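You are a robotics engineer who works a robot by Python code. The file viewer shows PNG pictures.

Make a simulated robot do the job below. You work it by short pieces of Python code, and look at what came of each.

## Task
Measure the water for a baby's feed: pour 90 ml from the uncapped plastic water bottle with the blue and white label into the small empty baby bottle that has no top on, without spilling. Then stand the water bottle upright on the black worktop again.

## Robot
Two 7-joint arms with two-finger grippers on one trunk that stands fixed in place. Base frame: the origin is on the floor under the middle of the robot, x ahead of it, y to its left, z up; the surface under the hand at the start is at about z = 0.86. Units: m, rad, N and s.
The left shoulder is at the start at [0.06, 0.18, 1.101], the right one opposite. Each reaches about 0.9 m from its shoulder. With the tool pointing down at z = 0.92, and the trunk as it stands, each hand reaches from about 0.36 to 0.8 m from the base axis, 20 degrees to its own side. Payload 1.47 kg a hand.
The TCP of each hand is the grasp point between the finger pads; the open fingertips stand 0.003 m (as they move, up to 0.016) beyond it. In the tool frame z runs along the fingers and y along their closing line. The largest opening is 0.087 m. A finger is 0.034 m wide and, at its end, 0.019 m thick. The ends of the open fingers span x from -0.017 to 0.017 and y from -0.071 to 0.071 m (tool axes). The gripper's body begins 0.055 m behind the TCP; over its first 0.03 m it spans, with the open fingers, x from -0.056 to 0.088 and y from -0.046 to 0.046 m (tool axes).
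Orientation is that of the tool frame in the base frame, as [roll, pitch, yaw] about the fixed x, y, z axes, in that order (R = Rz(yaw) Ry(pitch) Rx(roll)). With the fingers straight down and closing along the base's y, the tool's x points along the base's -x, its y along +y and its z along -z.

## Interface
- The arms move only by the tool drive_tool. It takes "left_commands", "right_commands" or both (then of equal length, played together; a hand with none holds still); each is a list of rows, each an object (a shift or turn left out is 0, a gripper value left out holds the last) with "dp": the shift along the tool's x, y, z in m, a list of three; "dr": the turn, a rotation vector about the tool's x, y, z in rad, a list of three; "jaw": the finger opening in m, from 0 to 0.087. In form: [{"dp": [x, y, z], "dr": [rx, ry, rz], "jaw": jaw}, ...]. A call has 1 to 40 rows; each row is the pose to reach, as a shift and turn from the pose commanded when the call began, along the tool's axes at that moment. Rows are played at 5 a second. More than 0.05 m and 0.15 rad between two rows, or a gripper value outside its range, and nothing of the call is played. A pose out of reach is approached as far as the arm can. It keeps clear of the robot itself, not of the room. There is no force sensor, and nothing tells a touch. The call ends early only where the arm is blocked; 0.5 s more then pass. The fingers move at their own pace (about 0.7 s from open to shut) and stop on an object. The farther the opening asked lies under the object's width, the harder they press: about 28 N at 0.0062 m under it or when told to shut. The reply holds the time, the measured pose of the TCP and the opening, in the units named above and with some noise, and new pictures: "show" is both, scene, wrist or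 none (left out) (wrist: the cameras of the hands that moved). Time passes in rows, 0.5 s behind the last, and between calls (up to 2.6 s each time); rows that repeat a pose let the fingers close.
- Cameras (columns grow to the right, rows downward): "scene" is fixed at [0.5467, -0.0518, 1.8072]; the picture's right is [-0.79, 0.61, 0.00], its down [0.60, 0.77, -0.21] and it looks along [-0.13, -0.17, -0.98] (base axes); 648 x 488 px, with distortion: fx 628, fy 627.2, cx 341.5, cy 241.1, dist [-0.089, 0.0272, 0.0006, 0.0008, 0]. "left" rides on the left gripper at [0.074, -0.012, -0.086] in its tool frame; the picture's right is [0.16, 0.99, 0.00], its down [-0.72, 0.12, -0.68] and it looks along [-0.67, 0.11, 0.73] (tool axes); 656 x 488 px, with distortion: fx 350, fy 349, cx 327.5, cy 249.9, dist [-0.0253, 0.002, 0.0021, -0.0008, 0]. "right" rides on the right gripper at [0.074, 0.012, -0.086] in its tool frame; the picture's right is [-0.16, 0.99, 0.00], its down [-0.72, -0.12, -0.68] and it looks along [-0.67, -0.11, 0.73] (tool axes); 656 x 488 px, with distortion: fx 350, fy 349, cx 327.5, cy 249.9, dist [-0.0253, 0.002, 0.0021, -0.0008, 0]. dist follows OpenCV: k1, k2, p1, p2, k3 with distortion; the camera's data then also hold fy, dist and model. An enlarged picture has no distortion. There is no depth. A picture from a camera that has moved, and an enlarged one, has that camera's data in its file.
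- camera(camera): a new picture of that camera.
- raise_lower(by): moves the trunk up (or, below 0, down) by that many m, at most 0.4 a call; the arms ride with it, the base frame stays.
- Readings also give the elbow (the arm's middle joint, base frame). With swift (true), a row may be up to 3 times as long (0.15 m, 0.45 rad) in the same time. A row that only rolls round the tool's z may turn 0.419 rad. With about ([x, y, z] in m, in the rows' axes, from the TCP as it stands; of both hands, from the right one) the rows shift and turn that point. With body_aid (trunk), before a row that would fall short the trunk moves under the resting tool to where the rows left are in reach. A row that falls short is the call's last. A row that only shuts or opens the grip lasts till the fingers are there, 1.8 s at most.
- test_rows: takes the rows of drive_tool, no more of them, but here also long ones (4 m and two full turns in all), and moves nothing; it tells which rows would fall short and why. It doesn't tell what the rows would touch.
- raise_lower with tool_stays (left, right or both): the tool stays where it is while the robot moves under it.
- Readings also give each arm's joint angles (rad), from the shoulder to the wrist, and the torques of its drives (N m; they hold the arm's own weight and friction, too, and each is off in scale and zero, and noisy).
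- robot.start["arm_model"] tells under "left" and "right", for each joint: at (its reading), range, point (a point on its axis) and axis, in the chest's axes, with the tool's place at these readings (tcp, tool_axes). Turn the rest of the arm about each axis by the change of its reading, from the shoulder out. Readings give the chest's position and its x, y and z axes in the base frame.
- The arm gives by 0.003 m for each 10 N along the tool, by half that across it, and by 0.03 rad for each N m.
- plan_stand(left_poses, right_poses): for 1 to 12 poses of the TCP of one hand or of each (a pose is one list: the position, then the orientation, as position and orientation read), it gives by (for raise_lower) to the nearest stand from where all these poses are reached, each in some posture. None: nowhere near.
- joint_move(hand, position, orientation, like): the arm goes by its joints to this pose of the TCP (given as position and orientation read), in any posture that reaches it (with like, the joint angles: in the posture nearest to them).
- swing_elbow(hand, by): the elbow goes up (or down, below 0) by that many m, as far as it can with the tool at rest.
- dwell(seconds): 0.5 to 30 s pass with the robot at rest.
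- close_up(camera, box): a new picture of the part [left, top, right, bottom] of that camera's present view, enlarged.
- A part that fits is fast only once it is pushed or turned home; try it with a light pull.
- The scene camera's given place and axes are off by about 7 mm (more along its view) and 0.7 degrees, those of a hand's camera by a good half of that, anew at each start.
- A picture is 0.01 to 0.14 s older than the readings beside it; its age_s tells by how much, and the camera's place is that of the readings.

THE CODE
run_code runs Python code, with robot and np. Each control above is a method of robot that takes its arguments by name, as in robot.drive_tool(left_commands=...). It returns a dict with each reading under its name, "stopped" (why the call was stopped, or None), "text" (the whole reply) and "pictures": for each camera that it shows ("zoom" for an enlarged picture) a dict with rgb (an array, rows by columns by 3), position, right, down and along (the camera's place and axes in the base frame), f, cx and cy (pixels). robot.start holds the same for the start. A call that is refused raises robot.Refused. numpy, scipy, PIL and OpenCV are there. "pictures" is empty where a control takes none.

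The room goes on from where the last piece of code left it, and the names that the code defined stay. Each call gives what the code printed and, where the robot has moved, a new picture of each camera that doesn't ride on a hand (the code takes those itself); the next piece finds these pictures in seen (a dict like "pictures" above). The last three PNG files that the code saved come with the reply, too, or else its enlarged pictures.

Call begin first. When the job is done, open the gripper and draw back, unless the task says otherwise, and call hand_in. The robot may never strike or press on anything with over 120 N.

Request:
begin()

```text
The code runs in /workdir/runs/start0.
t: 0.0
left_position: [0.5455, 0.0387, 1.2504]
left_orientation: [-3.141, 0.002, 3.141]
left_opening: 0.0866
left_joint angles: [-0.469, 0.506, 0.01, 1.257, -0.314, 1.548, 0.513]
left_joint torques: [-6.45, -15.09, 3.27, -7.1, 0.04, 0.09, -0.03]
left_elbow: [0.2459, 0.1957, 1.4143]
right_position: [0.5257, -0.3924, 1.2256]
right_orientation: [-3.14, -0.001, 3.141]
right_opening: 0.087
right_joint angles: [0.127, 0.288, -0.087, 1.3, -0.319, 1.485, -0.192]
right_joint torques: [-6.1, -14.69, 1.93, -7.46, -0.07, -0.01, -0.17]
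right_elbow: [0.1958, -0.3183, 1.4115]
trunk travel left (down, up): [-0.1, 0.13]
chest position: [0.0293, 0.0009, 1.1001]
chest axes: [[1.0, 0.0, 0.0], [0.0, 1.0, 0.0], [0.0, 0.0, 1.0]]
at 0 s; pictures: scene
```

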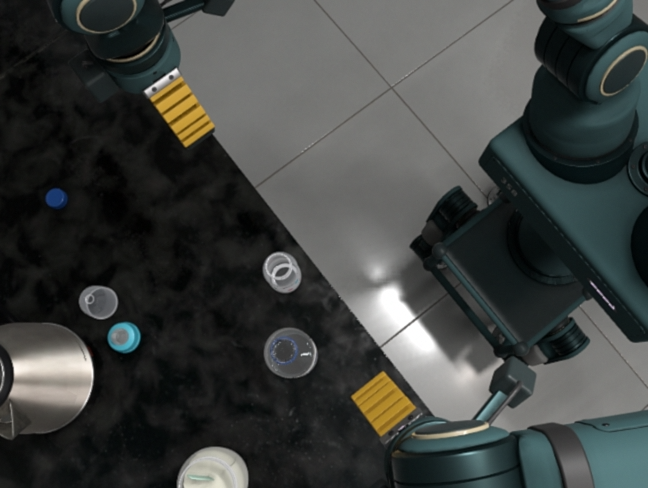

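```python
from PIL import Image
import json
print({k:(v if k not in('pictures',) else list(v.keys())) for k,v in robot.start.items()})
def save(p,name):
    Image.fromarray(p['rgb']).save(name)
r=robot.camera(camera='left'); L0=r['pictures']['left']; save(L0,'l.png'); print({k:v for k,v in L0.items() if k!='rgb'})
r=robot.camera(camera='right'); R0=r['pictures']['right']; save(R0,'r.png'); print({k:v for k,v in R0.items() if k!='rgb'})
r=robot.close_up(camera='scene',box=[220,230,380,400]); Z0=r['pictures']['zoom']; save(Z0,'z.png'); print({k:v for k,v in Z0.items() if k!='rgb'})
```

```text
{'stopped': None, 'text': 't: 0.0\nleft_position: [0.5455, 0.0387, 1.2504]\nleft_orientation: [-3.141, 0.002, 3.141]\nleft_opening: 0.0866\nleft_joint angles: [-0.469, 0.506, 0.01, 1.257, -0.314, 1.548, 0.513]\nleft_joint torques: [-6.45, -15.09, 3.27, -7.1, 0.04, 0.09, -0.03]\nleft_elbow: [0.2459, 0.1957, 1.4143]\nright_position: [0.5257, -0.3924, 1.2256]\nright_orientation: [-3.14, -0.001, 3.141]\nright_opening: 0.087\nright_joint angles: [0.127, 0.288, -0.087, 1.3, -0.319, 1.485, -0.192]\nright_joint torques: [-6.1, -14.69, 1.93, -7.46, -0.07, -0.01, -0.17]\nright_elbow: [0.1958, -0.3183, 1.4115]\ntrunk travel left (down, up): [-0.1, 0.13]\nchest position: [0.0293, 0.0009, 1.1001]\nchest axes: [[1.0, 0.0, 0.0], [0.0, 1.0, 0.0], [0.0, 0.0, 1.0]]', 't': 0.0, 'left_position': [0.5455, 0.0387, 1.2504], 'left_orientation': [-3.141, 0.002, 3.141], 'left_opening': 0.0866, 'left_joint angles': [-0.469, 0.506, 0.01, 1.257, -0.314, 1.548, 0.513], 'left_joint torques': [-6.45, -15.09, 3.27, -7.1, 0.04, 0.09, -0.03], 'left_elbow': [0.2459, 0.1957, 1.4143], 'right_position': [0.5257, -0.3924, 1.2256], 'right_orientation': [-3.14, -0.001, 3.141], 'right_opening': 0.087, 'right_joint angles': [0.127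, 0.288, -0.087, 1.3, -0.319, 1.485, -0.192], 'right_joint torques': [-6.1, -14.69, 1.93, -7.46, -0.07, -0.01, -0.17], 'right_elbow': [0.1958, -0.3183, 1.4115], 'trunk travel left (down, up)': [-0.1, 0.13], 'chest position': [0.0293, 0.0009, 1.1001], 'chest axes': [[1.0, 0.0, 0.0], [0.0, 1.0, 0.0], [0.0, 0.0, 1.0]], 'pictures': ['scene', 'right', 'left'], 'arm_model': {'left': {'at': [-0.47002, 0.50545, 0.00977, 1.25576, -0.31416, 1.54811, 0.51295], 'range': [[-2.25147, 2.25147], [-1.46608, 2.05949], [-2.56563, 2.56563], [0.03491, 2.56563], [-2.86234, 2.86234], [-2.00713, 2.00713], [-3.00197, 3.00197]], 'point': [[0.03, 0.1229, -0.1556], [0.03, 0.1797, 0.0], [0.0771, 0.19, 0.098], [0.2162, 0.1934, 0.3147], [0.3163, 0.1504, 0.348], [0.5153, 0.0383, 0.3428], [0.5153, 0.0383, 0.2728]], 'axis': [[0.0, 0.3429, 0.9394], [0.453, 0.8375, -0.3057], [-0.4317, -0.094, -0.8971], [0.4606, 0.8322, -0.3088], [-0.8712, 0.4905, 0.0225], [0.4906, 0.8714, 0.0001], [-0.0001, 0.0, 1.0]], 'slides': [False, False, False, False, False, False, False], 'tcp': [0.5154, 0.0383, 0.1504], 'tool_axes': [[-1.0, -0.0001, -0.0001], [-0.0001, 1.0, 0.0], [0.0001, 0.0, -1.0]]}, 'right': {'at': [0.12654, 0.28728, -0.08692, 1.29992, -0.3187, 1.48475, -0.19268], 'range': [[-2.25147, 2.25147], [-1.46608, 2.05949], [-2.56563, 2.56563], [0.03491, 2.56563], [-2.86234, 2.86234], [-2.00713, 2.00713], [-3.00197, 3.00197]], 'point': [[0.03, -0.1229, -0.1556], [0.03, -0.1797, 0.0], [0.0607, -0.2193, 0.097], [0.1675, -0.3153, 0.3109], [0.2733, -0.3479, 0.3371], [0.4968, -0.3915, 0.3175], [0.4968, -0.3915, 0.2475]], 'axis': [[0.0, 0.3429, -0.9394], [0.1263, 0.9319, 0.3402], [0.281, -0.3625, 0.8886], [0.2084, 0.9269, 0.3122], [0.9779, -0.1909, -0.086], [0.1916, 0.9815, 0.0], [-0.0001, 0.0, -1.0]], 'slides': [False, False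, False, False, False, False, False], 'tcp': [0.4968, -0.3915, 0.1251], 'tool_axes': [[-1.0, 0.0001, 0.0001], [0.0001, 1.0, 0.0], [-0.0001, 0.0, -1.0]]}}}
{'position': array([0.4725, 0.0262, 1.3364]), 'right': array([-1.563e-01,  9.877e-01,  5.000e-04]), 'down': array([0.7237, 0.1142, 0.6806]), 'along': array([ 0.6723,  0.1068, -0.7326]), 'f': 350.0, 'cx': 327.5, 'cy': 249.9, 'fy': 349.0, 'dist': array([-0.0253,  0.002 ,  0.0021, -0.0008,  0.    ]), 'model': 'radial', 'age_s': 0.039}
{'position': array([ 0.4535, -0.3793,  1.3102]), 'right': array([ 1.572e-01,  9.875e-01, -1.000e-04]), 'down': array([ 0.7243, -0.1153,  0.6798]), 'along': array([ 0.6712, -0.1069, -0.7335]), 'f': 350.0, 'cx': 327.5, 'cy': 249.9, 'fy': 349.0, 'dist': array([-0.0253,  0.002 ,  0.0021, -0.0008,  0.    ]), 'model': 'radial', 'age_s': 0.022}
{'position': array([ 0.5467, -0.0518,  1.8072]), 'right': array([-0.7909,  0.612 ,  0.    ]), 'down': array([ 0.5984,  0.7733, -0.2095]), 'along': array([-0.1282, -0.1657, -0.9778]), 'f': 1783.7, 'cx': 443.1, 'cy': 31.7, 'age_s': 0.118}
at 0 s; pictures: l.png, r.png, z.png
```

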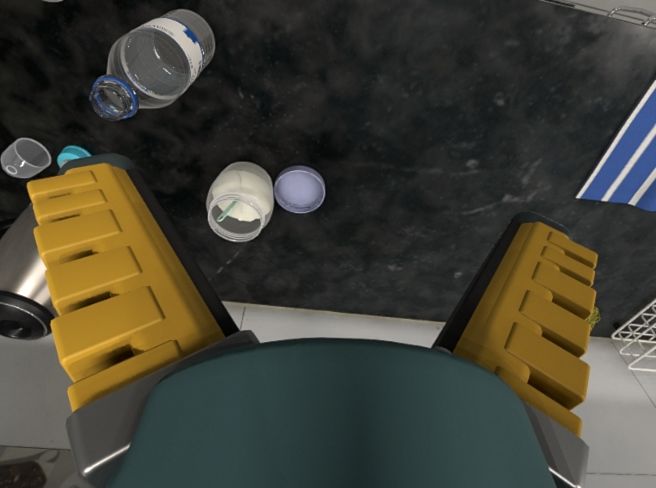

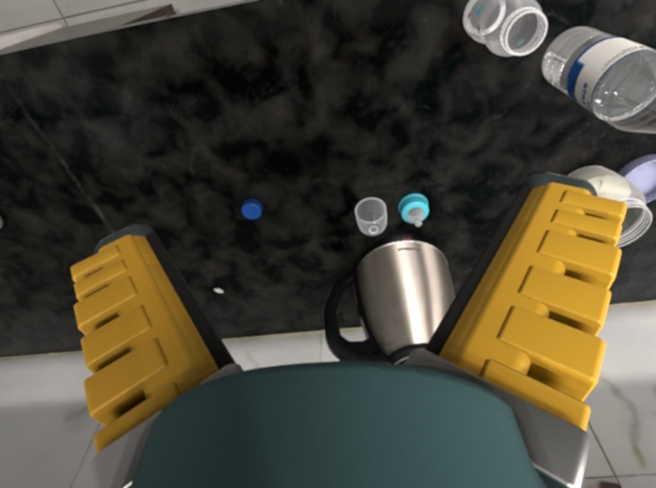

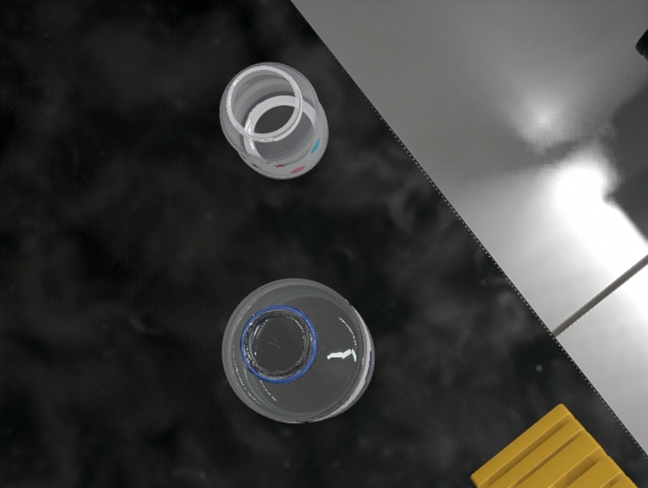

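```python
import cv2
from scipy.spatial.transform import Rotation as Rot
def K_(p):
    return np.array([[p['f'],0,p['cx']],[0,p.get('fy',p['f']),p['cy']],[0,0,1.]]), (np.array(p['dist'],float) if 'dist' in p and p['dist'] is not None else np.zeros(5))
def Rc(p): return np.array([p['right'],p['down'],p['along']],float)
def ray(p,u,v):
    K,d=K_(p)
    n=cv2.undistortPoints(np.array([[[u,v]]],float),K,d)[0,0]
    w=Rc(p).T@np.array([n[0],n[1],1.]); return np.array(p['position'],float), w/np.linalg.norm(w)
def proj(p,P):
    K,d=K_(p); P=np.atleast_2d(np.array(P,float))
    Q=(P-np.array(p['position']))@Rc(p).T
    return cv2.projectPoints(Q,np.zeros(3),np.zeros(3),K,d)[0][:,0,:]
def atz(p,u,v,z):
    o,w=ray(p,u,v); return o+w*(z-o[2])/w[2]
def tri(*obs):
    A=np.zeros((3,3));b=np.zeros(3);rs=[]
    for p,u,v in obs:
        o,w=ray(p,u,v);M=np.eye(3)-np.outer(w,w);A+=M;b+=M@o;rs.append((o,M))
    X=np.linalg.solve(A,b); return X,[round(float(np.linalg.norm(M@(X-o))),4) for o,M in rs]
np.set_printoptions(precision=4,suppress=True)
print('water mouth',tri((Z0,279,344),(L0,114,98)))
print('baby mouth',tri((Z0,264,103),(R0,523,32)))
print('baby base',atz(Z0,282,137,0.86))
print('water base',atz(Z0,305,353,0.86))
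r=robot.close_up(camera='left',box=[70,0,240,128]); ZL=r['pictures']['zoom']; save(ZL,'l.png')
r=robot.close_up(camera='right',box=[450,0,656,153]); ZR=r['pictures']['zoom']; save(ZR,'r.png')
S0=robot.start['pictures']['scene'] if isinstance(robot.start['pictures'],dict) else None
for uv in [(258,186),(385,348),(215,140),(56,198),(98,302),(124,337),(213,475),(50,378)]: print(uv,atz(S0,*uv,0.86))
```

```text
water mouth (array([ 0.5832, -0.1131,  1.0785]), [0.0014, 0.0014])
baby mouth (array([ 0.5329, -0.2217,  0.9698]), [0.008, 0.008])
baby base [ 0.5262 -0.2195  0.86  ]
water base [ 0.5848 -0.1206  0.86  ]
(258, 186) [ 0.4722 -0.3632  0.86  ]
(385, 348) [ 0.4711 -0.0435  0.86  ]
(215, 140) [ 0.4815 -0.4686  0.86  ]
(56, 198) [ 0.7399 -0.5472  0.86  ]
(98, 302) [ 0.7762 -0.3653  0.86  ]
(124, 337) [ 0.7736 -0.2963  0.86  ]
(213, 475) [ 0.7823 -0.0519  0.86  ]
(50, 378) [ 0.8992 -0.3143  0.86  ]
at 0 s; pictures: l.png, r.png
```

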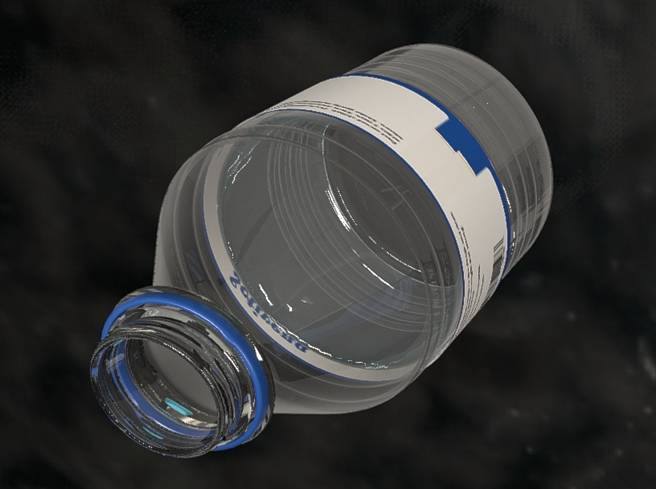

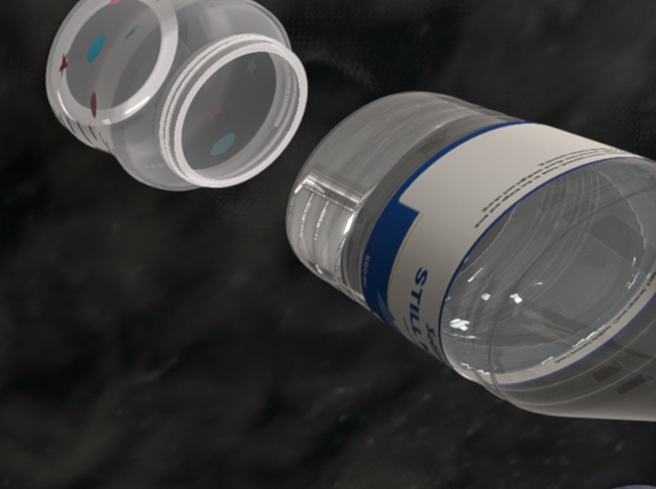

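```python
last={}
def upd(r):
    for k,v in r.items():
        if k not in('pictures','text'): last[k]=v
    return r
upd(robot.start)
def pose(h):
    return np.array(last[h+'_position'],float), Rot.from_euler('xyz',last[h+'_orientation']).as_matrix()
def eul(R): return Rot.from_matrix(R).as_euler('xyz').tolist()
def lookR(psi,al):
    psi,al=np.radians([psi,al])
    z=np.array([np.cos(al)*np.cos(psi),np.cos(al)*np.sin(psi),-np.sin(al)])
    x=np.array([-np.sin(al)*np.cos(psi),-np.sin(al)*np.sin(psi),-np.cos(al)])
    return np.column_stack([x,np.cross(z,x),z])
def rows_for(p0,R0,poses,jaw=None):
    out=[]
    for p,R in poses:
        d={'dp':(R0.T@(np.array(p)-p0)).tolist(),'dr':Rot.from_matrix(R0.T@R).as_rotvec().tolist()}
        if jaw is not None: d['jaw']=jaw
        out.append(d)
    return out
def interp(p0,R0,p1,R1,ds=0.03,da=0.1,smooth=True):
    p1=np.array(p1,float)
    rv=Rot.from_matrix(R0.T@R1).as_rotvec()
    n=max(1,int(np.ceil(max(np.linalg.norm(p1-p0)/ds,np.linalg.norm(rv)/da)*(1.5 if smooth else 1))))
    out=[]
    for i in range(1,n+1):
        s=i/n
        if smooth: s=s*s*(3-2*s)
        out.append((p0+s*(p1-p0),R0@Rot.from_rotvec(s*rv).as_matrix()))
    return out
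def brief(h):
    print('t',last.get('t'),h,last[h+'_position'],last[h+'_orientation'],'open',last[h+'_opening'],'q',last[h+'_joint angles'],'elb',last[h+'_elbow'],'stopped',last.get('stopped'))
def play(h,poses,jaw=None,show='none'):
    r=None
    while poses:
        p0,R0=pose(h)
        ch,poses=poses[:40],poses[40:]
        r=upd(robot.drive_tool(**{h+'_commands':rows_for(p0,R0,ch,jaw)},show=show))
        if r['stopped']:
            print('STOPPED',r['text']); break
    return r
def move(h,p1,R1=None,jaw=None,ds=0.04,da=0.13,show='none',smooth=True):
    p0,R0=pose(h)
    if R1 is None: R1=R0
    r=play(h,interp(p0,R0,p1,R1,ds,da,smooth),jaw,show); brief(h); return r
def test(h,poses):
    p0,R0=pose(h)
    r=robot.test_rows(**{h+'_commands':rows_for(p0,R0,poses)}); print(r['text']); return r
def cam(c,name=None):
    r=robot.camera(camera=c); p=r['pictures'][c]
    if name: save(p,name)
    return p
def zoom(c,box,name=None):
    r=robot.close_up(camera=c,box=[int(b) for b in box]); p=r['pictures']['zoom']
    if name: save(p,name)
    return p
CAMT={'left':np.array([0.074,-0.012,-0.086]),'right':np.array([0.074,0.012,-0.086])}
for psi,al,p in [(90,55,[0.55,-0.36,0.98]),(110,50,[0.57,-0.33,0.92]),(70,50,[0.49,-0.33,0.92]),(130,50,[0.60,-0.31,0.92])]:
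    print(psi,al,p); test('right',[(p,lookR(psi,al))])
```

```text
90 55 [0.55, -0.36, 0.98]
every row is in reach
110 50 [0.57, -0.33, 0.92]
every row is in reach
70 50 [0.49, -0.33, 0.92]
every row is in reach
130 50 [0.6, -0.31, 0.92]
every row is in reach
at 0 s; pictures: scene
```

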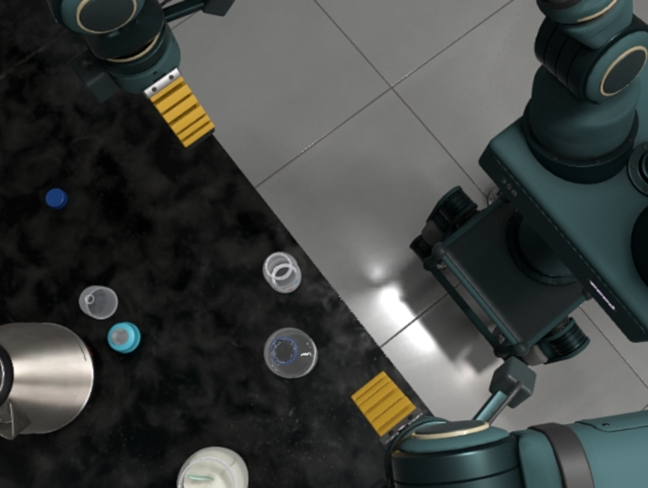

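```python
move('right',[0.54,-0.39,1.12],lookR(80,60))
move('right',[0.54,-0.36,0.99],lookR(85,55))
R1=cam('right','r.png')
```

```text
t 4.0 right [0.5411, -0.3892, 1.1204] [-3.14, 0.526, -1.74] open 0.087 q [0.55, 0.414, 0.148, 1.389, 0.134, 1.333, -1.859] elb [0.2167, -0.3772, 1.3685] stopped None
t 5.7 right [0.541, -0.3591, 0.9892] [-3.14, 0.609, -1.659] open 0.087 q [0.62, 0.579, 0.176, 1.543, 0.176, 1.103, -2.044] elb [0.2526, -0.4009, 1.3217] stopped None
at 6 s; pictures: scene, r.png
```

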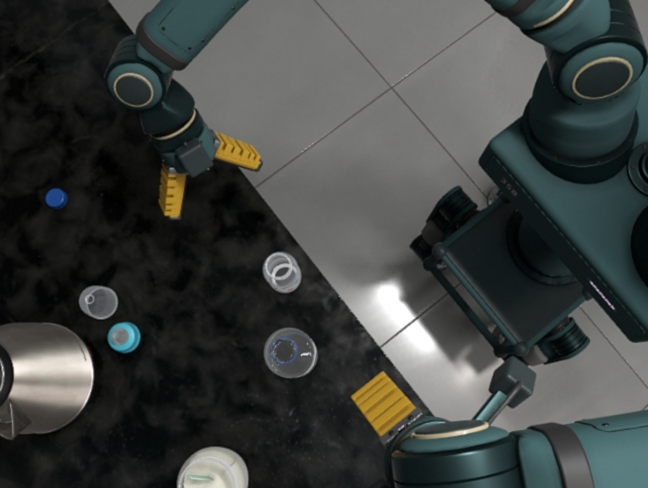

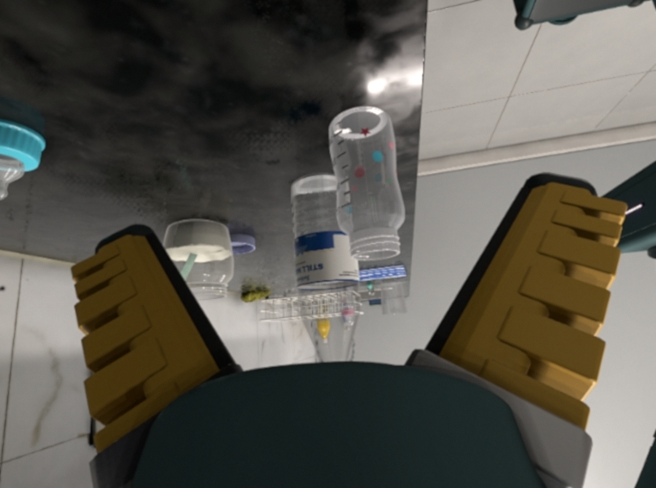

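```python
def saver(p,name):
    Image.fromarray(p['rgb'][::-1,::-1]).save(name)
Z1=zoom('right',[260,95,480,270]); saver(Z1,'z1.png')
Z2=zoom('right',[200,165,480,375]); saver(Z2,'z2.png')
print({k:v for k,v in Z1.items() if k!='rgb'},Z1['rgb'].shape)
```

```text
{'position': array([ 0.5191, -0.468 ,  1.0175]), 'right': array([-0.9718,  0.2186,  0.0883]), 'down': array([0.1321, 0.1946, 0.9719]), 'along': array([ 0.1952,  0.9562, -0.218 ]), 'f': 962.7, 'cx': 208.8, 'cy': 433.4, 'age_s': 0.025} (489, 656, 3)
at 6 s; pictures: z1.png, z2.png
```

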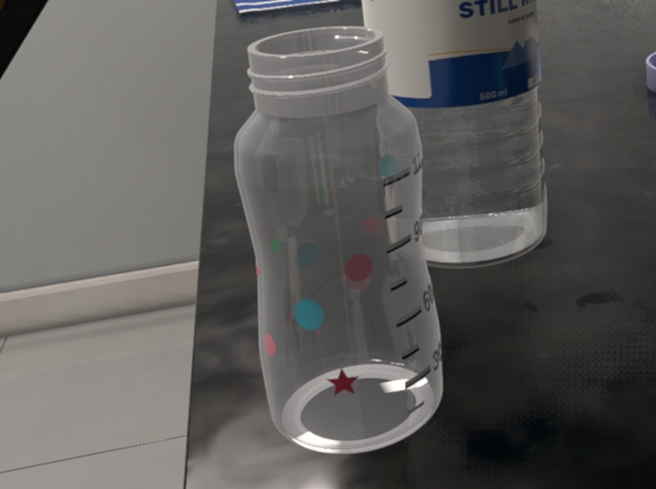

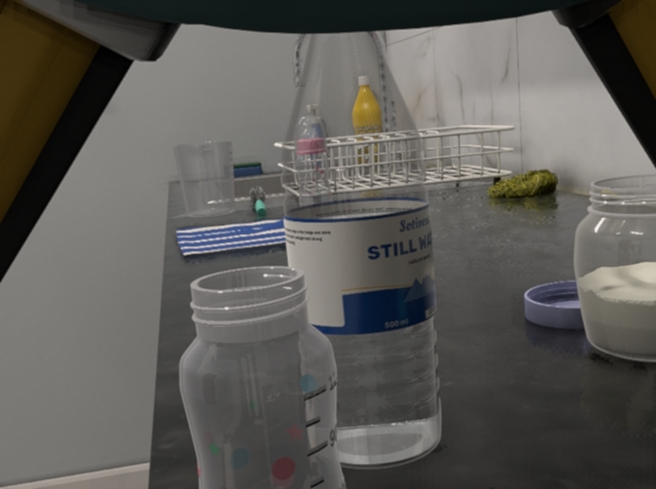

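```python
move('right',[0.59,-0.33,0.97],lookR(115,52))
R2=cam('right','r.png')
move('right',[0.588,-0.315,0.925],lookR(115,50))
R3=cam('right'); saver(R3,'r3.png')
print(R3['position'], proj(R3,[[0.53,-0.22,0.86],[0.53,-0.22,0.97]]))
```

```text
t 7.5 right [0.5893, -0.3318, 0.9726] [3.141, 0.664, -1.14] open 0.087 q [0.504, 0.876, 0.229, 1.11, -0.016, 1.504, -2.276] elb [0.3291, -0.3848, 1.2467] stopped None
t 8.4 right [0.5891, -0.3125, 0.9229] [-3.141, 0.7, -1.135] open 0.087 q [0.515, 0.953, 0.236, 1.133, -0.012, 1.436, -2.292] elb [0.3379, -0.3799, 1.2194] stopped None
[ 0.6251 -0.4192  0.9402] [[359.5578 167.7399]
 [380.0563 339.3196]]
at 8 s; pictures: scene, r.png, r3.png
```

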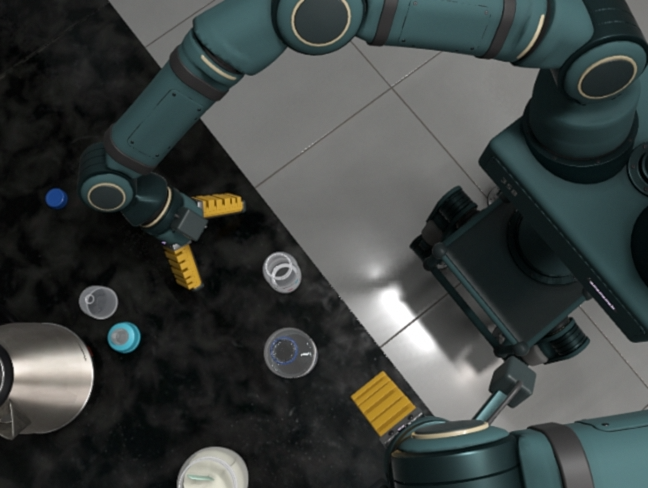

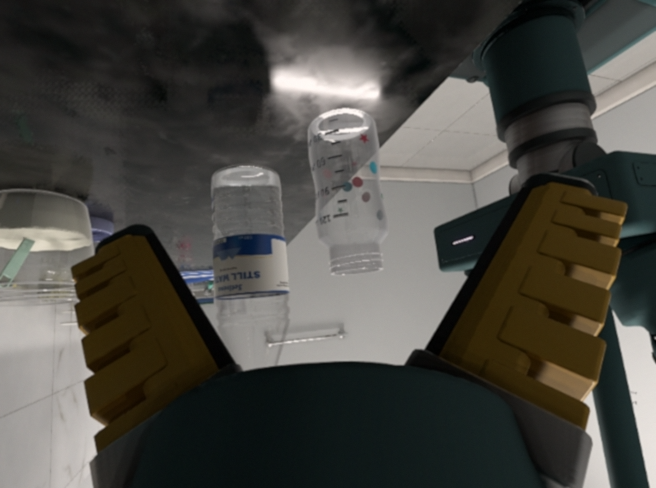

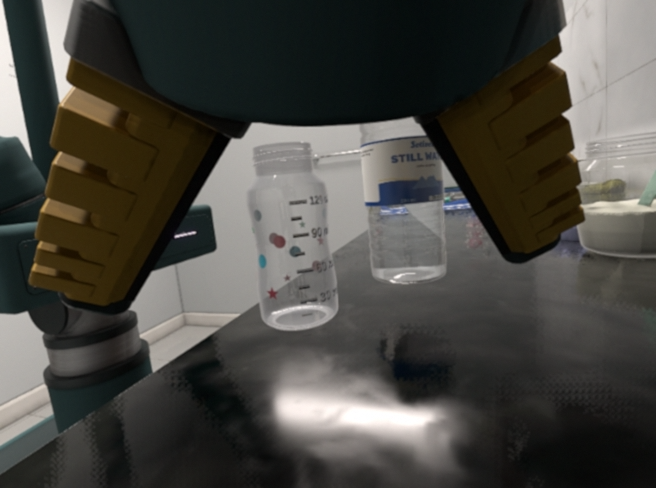

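```python
from PIL import ImageDraw
def rect(p,C,hw,z0,z1,s=6000,name=None,grid=True,n=None):
    # image on the vertical plane through C facing the camera
    C=np.array(C[:2],float); 
    if n is None:
        n=C-np.array(p['position'][:2]); n/=np.linalg.norm(n)
    rt=np.array([n[1],-n[0]])
    W=int(2*hw*s);H=int((z1-z0)*s)
    a=(np.arange(W)/s-hw); z=z1-np.arange(H)/s
    A,Z=np.meshgrid(a,z)
    P=np.stack([C[0]+A*rt[0],C[1]+A*rt[1],Z],-1).reshape(-1,3)
    K,d=K_(p)
    Q=(P-np.array(p['position']))@Rc(p).T
    x=Q[:,0]/Q[:,2];y=Q[:,1]/Q[:,2];r2=x*x+y*y
    rad=1+d[0]*r2+d[1]*r2*r2
    xd=x*rad+2*d[2]*x*y+d[3]*(r2+2*x*x); yd=y*rad+d[2]*(r2+2*y*y)+2*d[3]*x*y
    im=cv2.remap(p['rgb'],(K[0,0]*xd+K[0,2]).reshape(H,W).astype('f4'),(K[1,1]*yd+K[1,2]).reshape(H,W).astype('f4'),cv2.INTER_CUBIC)
    I=Image.fromarray(im)
    if grid:
        D=ImageDraw.Draw(I)
        for zz in np.arange(np.ceil(z0*100)/100,z1,0.01):
            v=(z1-zz)*s; D.line([(0,v),(14,v)],fill=(255,255,0)); D.text((16,v-5),'%.2f'%zz,fill=(255,255,0))
        for aa in np.arange(-np.floor(hw*100)/100,hw,0.01):
            u=(aa+hw)*s; D.line([(u,H-12),(u,H)],fill=(255,255,0)); D.text((u-6,H-24),'%d'%round(aa*1000),fill=(255,255,0))
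    if name: I.save(name)
    return I
Z3=zoom('right',[250,150,520,352]); saver(Z3,'z1.png')
rect(Z3,[0.53,-0.22],0.05,0.84,0.99,name='z2.png')
Z3b=zoom('right',[130,190,370,370]); saver(Z3b,'z3.png')
```

```text
at 8 s; pictures: z1.png, z2.png, z3.png
```

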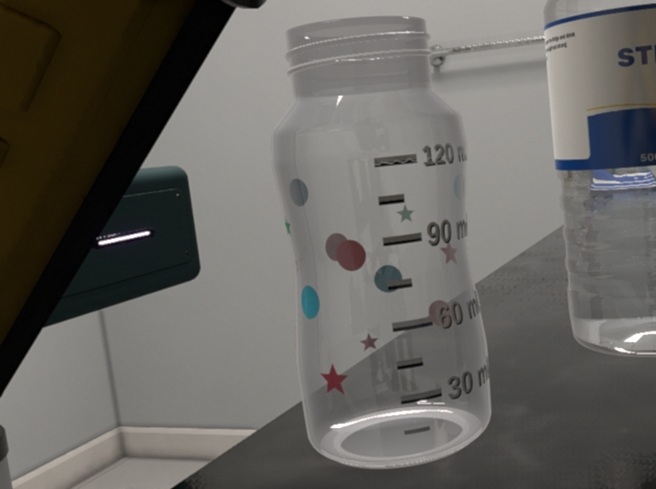

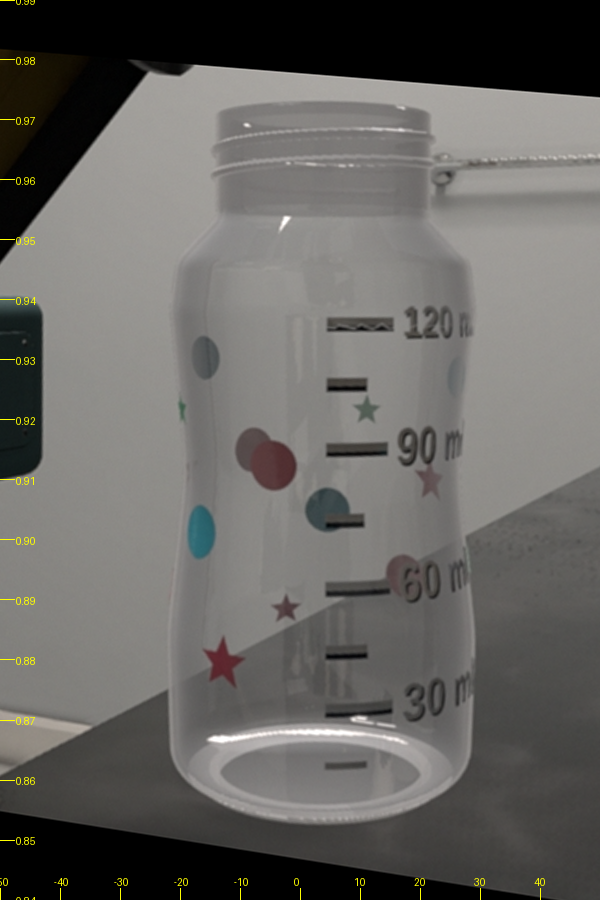

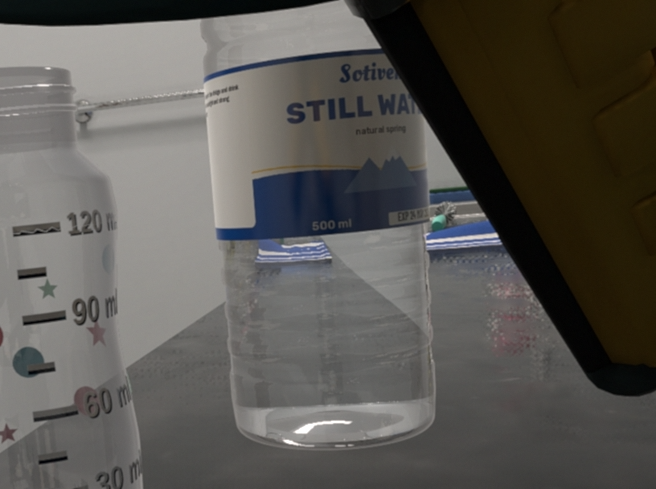

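```python
move('right',[0.62,-0.33,1.03],lookR(100,40))
R4=cam('right'); saver(R4,'r3.png')
uv=proj(R4,[[0.584,-0.117,0.85],[0.584,-0.117,1.09]]);print(uv,R4['position'])
c=uv.mean(0); hh=abs(uv[1,1]-uv[0,1])/2+15
Z4=zoom('right',[c[0]-hh*1.34,c[1]-hh,c[0]+hh*1.34,c[1]+hh])
rect(Z4,[0.584,-0.117],0.06,0.84,1.10,s=4000,name='z2.png')
rect(Z4,[0.53,-0.22],0.05,0.84,0.99,name='z3.png')
```

```text
t 9.8 right [0.6183, -0.3331, 1.0297] [3.139, 0.868, -1.394] open 0.087 q [0.552, 0.902, 0.297, 0.939, 0.194, 1.632, -2.068] elb [0.326, -0.3895, 1.2341] stopped None
[[323.7072  46.02  ]
 [354.6455 297.6675]] [ 0.6278 -0.4468  1.0289]
at 10 s; pictures: scene, r3.png, z2.png, z3.png
```

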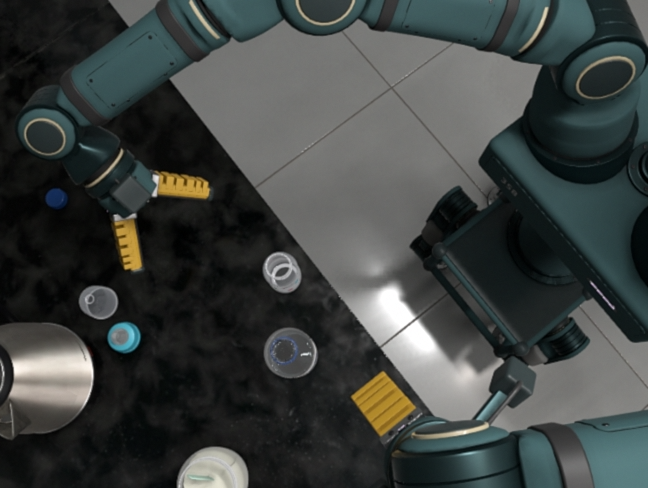

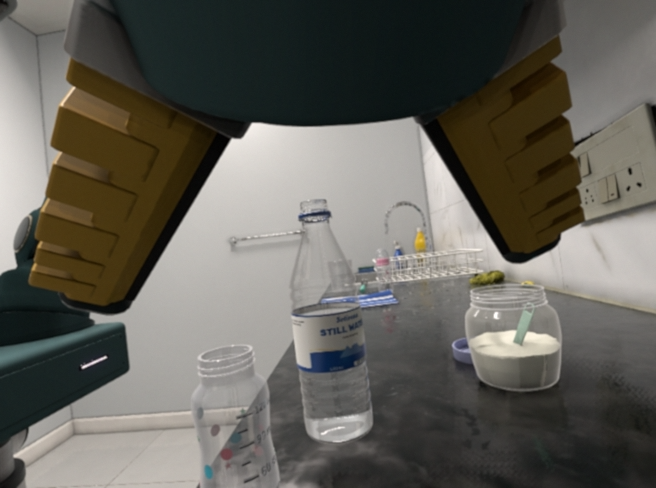

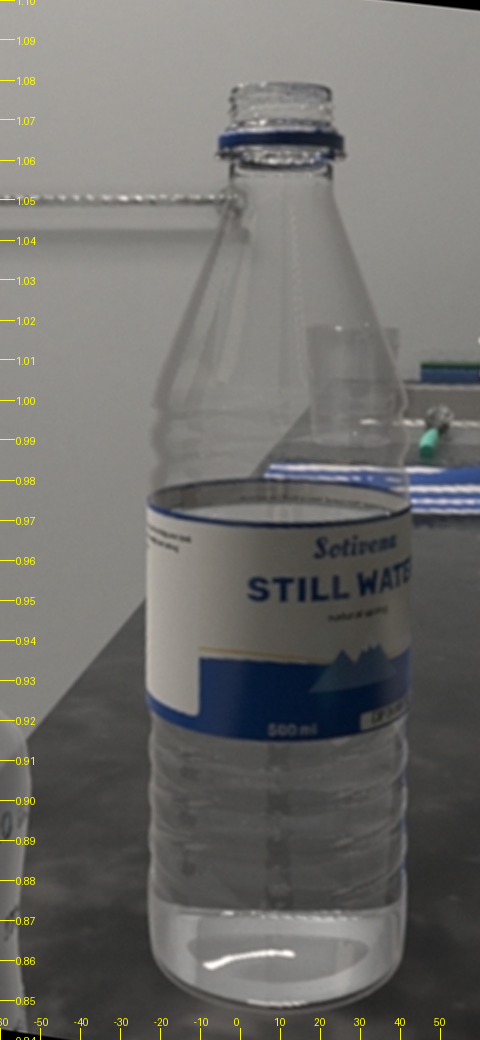

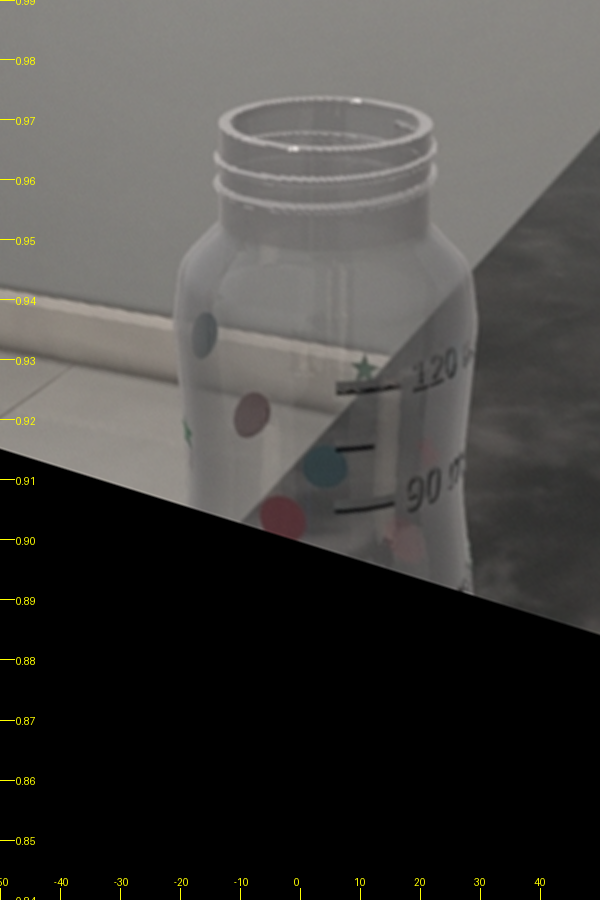

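```python
def zoomon(c,p,pts,m=15):
    uv=proj(p,pts); lo=uv.min(0)-m; hi=uv.max(0)+m; cc=(lo+hi)/2
    hh=max((hi[1]-lo[1])/2,(hi[0]-lo[0])/2/1.344); hw=hh*1.344
    H,W=p['rgb'].shape[:2]
    hh=min(hh,H/2);hw=min(hw,W/2)
    cc[0]=np.clip(cc[0],hw,W-hw);cc[1]=np.clip(cc[1],hh,H-hh)
    return zoom(c,[cc[0]-hw,cc[1]-hh,cc[0]+hw,cc[1]+hh])
def box3(C,r,z0,z1): return [[C[0]+a,C[1]+b,z] for a in(-r,r) for b in(-r,r) for z in(z0,z1)]
B=np.array([0.534,-0.219]);Wb=np.array([0.592,-0.116])
Z4w=zoomon('right',R4,box3(Wb,0.015,1.04,1.085))
move('right',[0.50,-0.35,1.04],lookR(70,42))
move('right',[0.45,-0.30,1.02],lookR(45,42))
R5=cam('right'); saver(R5,'r3.png')
Z5w=zoomon('right',R5,box3(Wb,0.015,1.04,1.085))
Z5b=zoomon('right',R5,box3(B,0.02,0.94,0.98))
def hcat(ims,name):
    W=sum(i.width for i in ims);H=max(i.height for i in ims);o=Image.new('RGB',(W,H));x=0
    for i in ims:o.paste(i,(x,0));x+=i.width
    o.save(name)
hcat([rect(Z4w,Wb,0.025,1.04,1.09,s=8000),rect(Z5w,Wb,0.025,1.04,1.09,s=8000),rect(Z5b,B,0.025,0.94,0.99,s=8000)],'z2.png')
print(R5['position'])
```

```text
t 11.6 right [0.499, -0.3483, 1.0395] [3.139, 0.841, -1.922] open 0.087 q [0.824, 0.394, 0.295, 1.78, 0.48, 1.044, -2.079] elb [0.1862, -0.4025, 1.3597] stopped None
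t 13.1 right [0.4504, -0.3003, 1.0202] [3.141, 0.836, -2.358] open 0.087 q [0.916, 0.185, 0.361, 2.255, 0.951, 0.583, -2.241] elb [0.1317, -0.3686, 1.4068] stopped None
[ 0.3639 -0.3707  1.022 ]
at 13 s; pictures: scene, r3.png, z2.png
```

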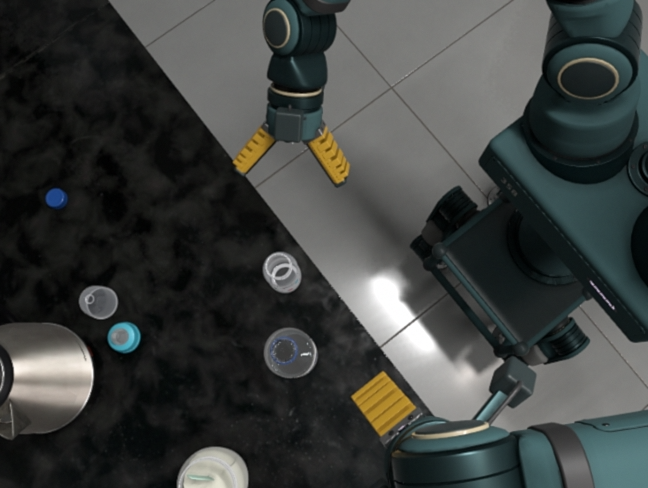

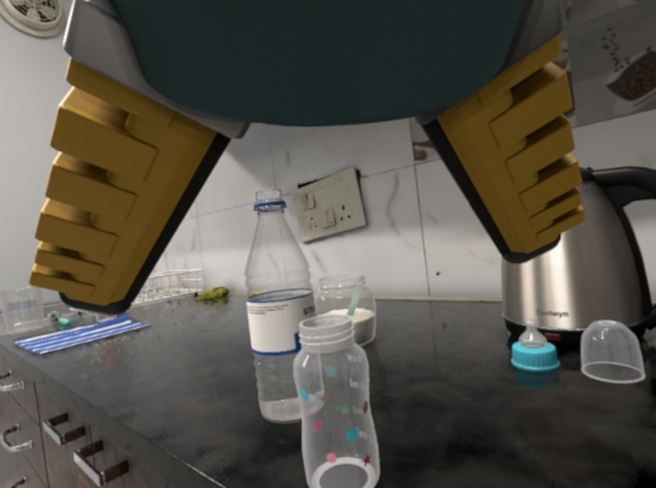

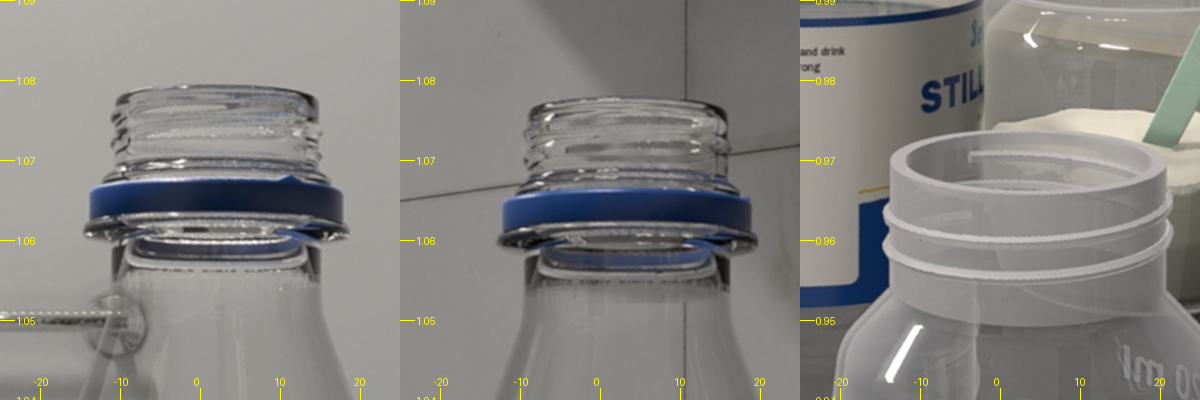

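```python
def robs(p,C,a,z):
    C=np.array(C[:2],float); n=C-np.array(p['position'][:2]); n/=np.linalg.norm(n); rt=np.array([n[1],-n[0]])
    P=[*(C+a*rt),z]; u,v=proj(p,P)[0]; return (p,u,v)
ob=[robs(Z3,[0.53,-0.22],0.004,0.9715),robs(Z4,[0.53,-0.22],0.0044,0.9693),robs(Z5b,B,0.0036,0.9696)]
ow=[robs(Z4w,Wb,0.002,1.0778),robs(Z5w,Wb,0.0035,1.0764)]
print(tri(*ob),tri(*ow))
print(atz(Z0,264,103,0.97),atz(Z0,279,344,1.064))
def gripR(th,be=0,phi=0,up=True):
    th,be,phi=np.radians([th,be,phi])
    z=np.array([np.cos(be)*np.cos(th),np.cos(be)*np.sin(th),-np.sin(be)])
    x=np.array([np.sin(be)*np.cos(th),np.sin(be)*np.sin(th),np.cos(be)])*(1 if up else -1)
    R=np.column_stack([x,np.cross(z,x),z])
    ax=np.array([np.cos(th),np.sin(th),0])
    return Rot.from_rotvec(ax*phi).as_matrix()@R
AM=robot.start['arm_model']
def fk(h,q,chest=None):
    m=AM[h]; T=np.eye(4); pts=[]
    for i in range(7):
        a=np.array(m['axis'][i]);a/=np.linalg.norm(a);p=np.array(m['point'][i])
        pts.append((T@np.r_[p,1])[:3])
        R=Rot.from_rotvec(a*(q[i]-m['at'][i])).as_matrix();M=np.eye(4);M[:3,:3]=R;M[:3,3]=p-R@p;T=T@M
    c=np.array(last['chest position'] if chest is None else chest)
    return (T@np.r_[m['tcp'],1])[:3]+c, T[:3,:3]@np.array(m['tool_axes']).T, np.array(pts)+c
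from scipy.optimize import least_squares
def ik(h,p,R,q0,w=0.002,chest=None):
    rg=np.array(AM[h]['range']); q0=np.clip(q0,rg[:,0]+0.02,rg[:,1]-0.02)
    def f(q):
        pp,RR,_=fk(h,q,chest); return np.r_[pp-p,0.3*Rot.from_matrix(R.T@RR).as_rotvec(),w*(q-q0)]
    s=least_squares(f,q0,bounds=(rg[:,0]+0.01,rg[:,1]-0.01)); return s.x,np.linalg.norm(s.fun[:6])
print(fk('right',last['right_joint angles'])[0],last['right_position'])
for th in(-15,-30,-45,-60):
  for q7 in(-2.5,2.8):
    q0=np.array(last['left_joint angles']);q0[6]=q7;q0[5]=0.3
    q,e=ik('left',np.array([0.594,-0.117,0.945]),gripR(th,0),q0)
    pts=fk('left',q)[2]
    d=np.array([np.sin(np.radians(th)),-np.cos(np.radians(th)),0])
    q2,e2=ik('left',np.array([0.537,-0.22,0.99])-d*0.14,gripR(th,0,80),q)
    print(th,q.round(2),round(e,4),pts[3].round(2),'|',q2.round(2),round(e2,4))
```

```text
(array([ 0.5356, -0.2225,  0.9704]), [0.0005, 0.0002, 0.0005]) (array([ 0.5943, -0.1186,  1.0769]), [0.0005, 0.0005])
[ 0.5256 -0.2184  0.97  ] [ 0.5828 -0.1152  1.064 ]
[ 0.4506 -0.3     1.0203] [0.4504, -0.3003, 1.0202]
-15 [-0.96  1.31 -0.53  1.95  0.45 -1.29 -2.99] 0.0 [ 0.28 -0.06  1.26] | [-1.61  2.05 -1.38  2.14  0.21 -0.82 -2.99] 0.0224
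-15 [-0.51  1.18 -0.04  1.95  0.25 -1.46  2.83] 0.0 [0.37 0.06 1.26] | [-0.95  1.14 -0.52  2.12  0.38 -1.34  1.86] 0.0
-30 [-0.79  1.23 -0.48  1.98  0.03 -1.4  -2.99] 0.0 [ 0.32 -0.01  1.27] | [-1.4   2.05 -1.47  2.03  0.18 -1.16 -2.99] 0.0228
-30 [-0.28  1.14  0.07  1.98 -0.17 -1.36  2.77] 0.0 [0.39 0.13 1.25] | [-0.71  1.08 -0.42  2.02 -0.06 -1.32  1.82] 0.0
-45 [-0.62  1.18 -0.43  1.94 -0.37 -1.41 -2.99] 0.0001 [0.35 0.04 1.27] | [-1.21  2.05 -1.57  1.85  0.16 -1.41 -2.99] 0.0216
-45 [-0.07  1.12  0.19  1.94 -0.57 -1.16  2.79] 0.0 [0.4  0.19 1.23] | [-0.44  1.05 -0.23  1.84 -0.49 -1.18  1.8 ] 0.0
-60 [-0.41  1.13 -0.3   1.84 -0.81 -1.33 -2.99] 0.0001 [0.38 0.1  1.26] | [-1.04  2.05 -1.67  1.61  0.15 -1.58 -2.99] 0.0186
-60 [ 0.06  1.13  0.26  1.84 -1.   -0.97  2.99] 0.0 [0.4  0.23 1.21] | [-0.23  1.1  -0.01  1.61 -0.95 -0.99  1.93] 0.0
at 13 s; pictures: none, as the robot has not moved
```

```python
B=np.array([0.5356,-0.2225]);Wb=np.array([0.5943,-0.1186])
move('right',[0.51,-0.36,1.04],lookR(72,42))
move('right',[0.62,-0.34,1.02],lookR(110,42))
TH=-30; hd=np.array([np.cos(np.radians(TH)),np.sin(np.radians(TH)),0]); pd=np.array([hd[1],-hd[0],0])
print(robot.plan_stand(left_poses=[[*(np.r_[Wb,0.95]-hd*0.12),*eul(gripR(TH))],[*np.r_[Wb,0.95],*eul(gripR(TH))],[*(np.r_[B,0.98]-pd*0.13),*eul(gripR(TH,0,82))]])['text'])
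for d,z in[(0.12,0.95),(0.12,1.10),(0.08,1.15)]:
    q,e=ik('left',np.r_[Wb,z]-hd*d,gripR(TH),np.array([-0.28,1.14,0.07,1.98,-0.17,-1.36,2.77])); print(q.round(2),e,fk('left',q)[2][3])
# path test : turn about vertical then pitch up
p0,R0=pose('left')
Ra=gripR(TH,90)
print(Rot.from_matrix(R0.T@Ra).as_rotvec())
```

```text
t 14.8 right [0.5111, -0.3608, 1.0404] [3.136, 0.839, -1.889] open 0.087 q [0.813, 0.44, 0.29, 1.693, 0.44, 1.101, -2.065] elb [0.1978, -0.408, 1.3511] stopped None
t 16.9 right [0.621, -0.3392, 1.0211] [-3.139, 0.836, -1.216] open 0.087 q [0.513, 1.002, 0.311, 0.757, 0.082, 1.796, -2.161] elb [0.3506, -0.3763, 1.2062] stopped None
solution.py:74: UserWarning: Gimbal lock detected. Setting third angle to zero since it is not possible to uniquely determine all angles.
by: 0.0
[-0.25  1.07  0.05  2.36 -0.21 -1.67  2.73] 9.1744136862501e-06 [0.3853 0.1495 1.2631]
[-0.33  0.59  0.15  2.48 -0.03 -1.32  2.75] 1.4010815041887249e-05 [0.2781 0.2008 1.3926]
[-0.37  0.51  0.17  2.34  0.04 -1.1   2.74] 1.689907421531676e-05 [0.2527 0.2069 1.4095]
[-0.0028 -0.0001 -2.6186]
at 17 s; pictures: scene
```

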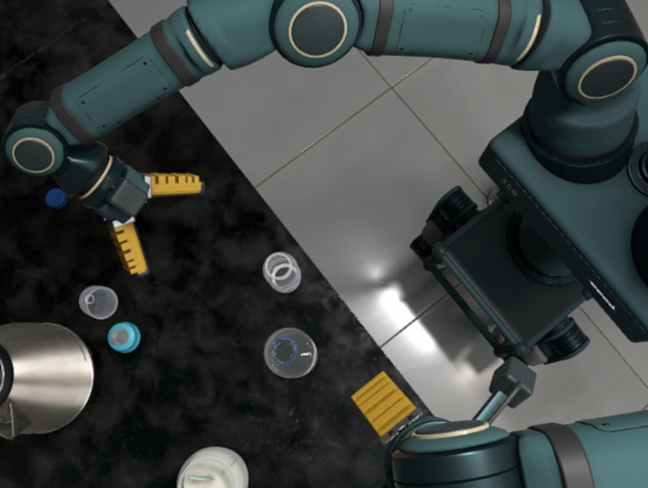

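```python
import warnings; warnings.filterwarnings('ignore')
pt=np.array([0.52,-0.03,1.21]); Rt=gripR(TH,10)
q,e=ik('left',pt,Rt,np.array([-0.37,0.51,0.17,2.34,0.04,-1.1,2.74])); print(q,e)
q0=np.array(last['left_joint angles'])
for s in np.linspace(0,1,6): print(fk('left',q0+s*(q-q0))[0])
r=upd(robot.joint_move(hand='left',position=pt.tolist(),orientation=eul(Rt),like=q.tolist())); brief('left')
L1=cam('left','l.png')
```

```text
[-0.3508  0.2113  0.1506  2.3197  0.1095 -0.6238  2.7215] 1.5369493392353484e-05
[0.5446 0.0394 1.2497]
[ 0.5593 -0.0057  1.217 ]
[ 0.563  -0.0424  1.2007]
[ 0.5578 -0.0616  1.1972]
[ 0.5442 -0.0577  1.2017]
[ 0.52 -0.03  1.21]
t 20.5 left [0.5211, -0.0295, 1.21] [3.139, -1.395, -0.521] open 0.0866 q [-0.323, 0.209, 0.178, 2.323, 0.11, -0.625, 2.716] elb [0.1646, 0.2583, 1.4442] stopped None
at 21 s; pictures: scene, l.png
```

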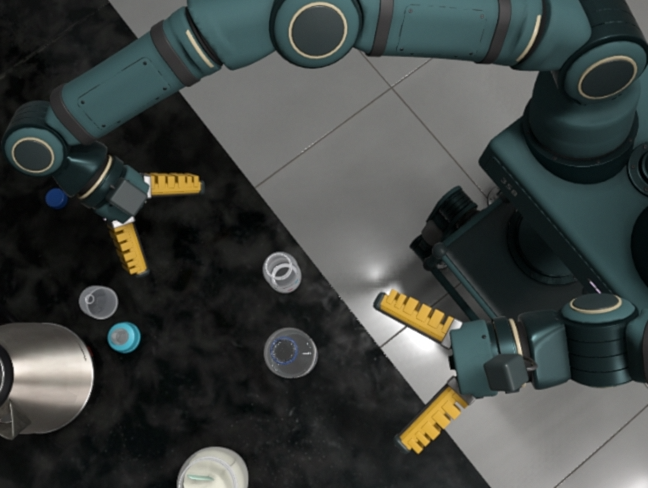

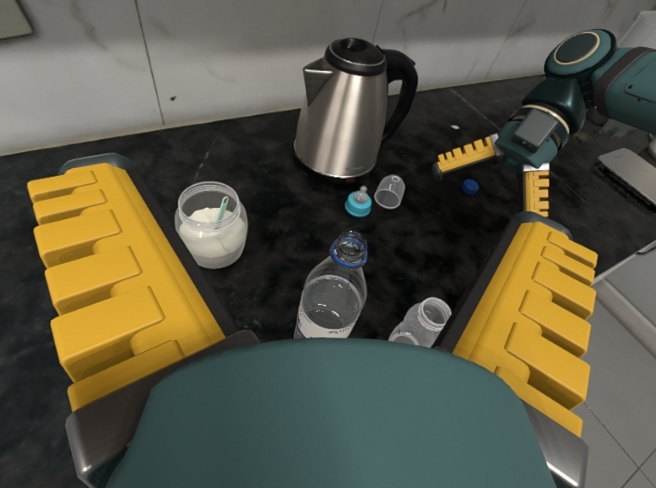

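```python
def planeview(p,O,ex,ey,xr,yr,s=4000,tick=0.01):
    O=np.array(O,float);W=int((xr[1]-xr[0])*s);H=int((yr[1]-yr[0])*s)
    a=xr[0]+np.arange(W)/s;b=yr[1]-np.arange(H)/s
    A,Bb=np.meshgrid(a,b);P=(O+A[...,None]*np.array(ex)+Bb[...,None]*np.array(ey)).reshape(-1,3)
    K,d=K_(p);Q=(P-np.array(p['position']))@Rc(p).T
    x=Q[:,0]/Q[:,2];y=Q[:,1]/Q[:,2];r2=x*x+y*y;rad=1+d[0]*r2+d[1]*r2*r2
    xd=x*rad+2*d[2]*x*y+d[3]*(r2+2*x*x); yd=y*rad+d[2]*(r2+2*y*y)+2*d[3]*x*y
    im=cv2.remap(p['rgb'],(K[0,0]*xd+K[0,2]).reshape(H,W).astype('f4'),(K[1,1]*yd+K[1,2]).reshape(H,W).astype('f4'),cv2.INTER_CUBIC)
    I=Image.fromarray(im);D=ImageDraw.Draw(I)
    for bb in np.arange(np.ceil(yr[0]/tick)*tick,yr[1],tick):
        v=(yr[1]-bb)*s;D.line([(0,v),(10,v)],fill=(255,0,0));D.text((12,v-5),'%d'%round(bb*1000),fill=(255,0,0))
    for aa in np.arange(np.ceil(xr[0]/tick)*tick,xr[1],tick):
        u=(aa-xr[0])*s;D.line([(u,H-10),(u,H)],fill=(255,0,0));D.text((u-6,H-22),'%d'%round(aa*1000),fill=(255,0,0))
    u=-xr[0]*s;v=yr[1]*s;D.line([(u-6,v),(u+6,v)],fill=(0,255,0));D.line([(u,v-6),(u,v+6)],fill=(0,255,0))
    return I
def setjaw(h,j,n=4):
    r=upd(robot.drive_tool(**{h+'_commands':[{'jaw':j}]*n})); return r
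L1w=zoomon('left',L1,box3(Wb,0.018,1.06,1.08)); L1b=zoomon('left',L1,box3(B,0.02,0.96,0.975))
hcat([planeview(L1w,[*Wb,1.077],[1,0,0],[0,1,0],(-.03,.03),(-.03,.03),8000),planeview(L1b,[*B,0.9704],[1,0,0],[0,1,0],(-.03,.03),(-.03,.03),8000)],'z1.png')
ims=[]
for j in(0.087,0.065,0.055):
    setjaw('left',j); p,R=pose('left')
    Z=zoom('scene',[330,270,570,470])
    ims.append(planeview(Z,p+R[:,0]*0.012,R[:,1],R[:,2],(-.085,.085),(-.09,.04),3000)); print(last['left_opening'])
hcat(ims,'z2.png')
setjaw('left',0.087)
```

```text
0.0866
0.066
0.0564
at 25 s; pictures: scene, z1.png, z2.png
```

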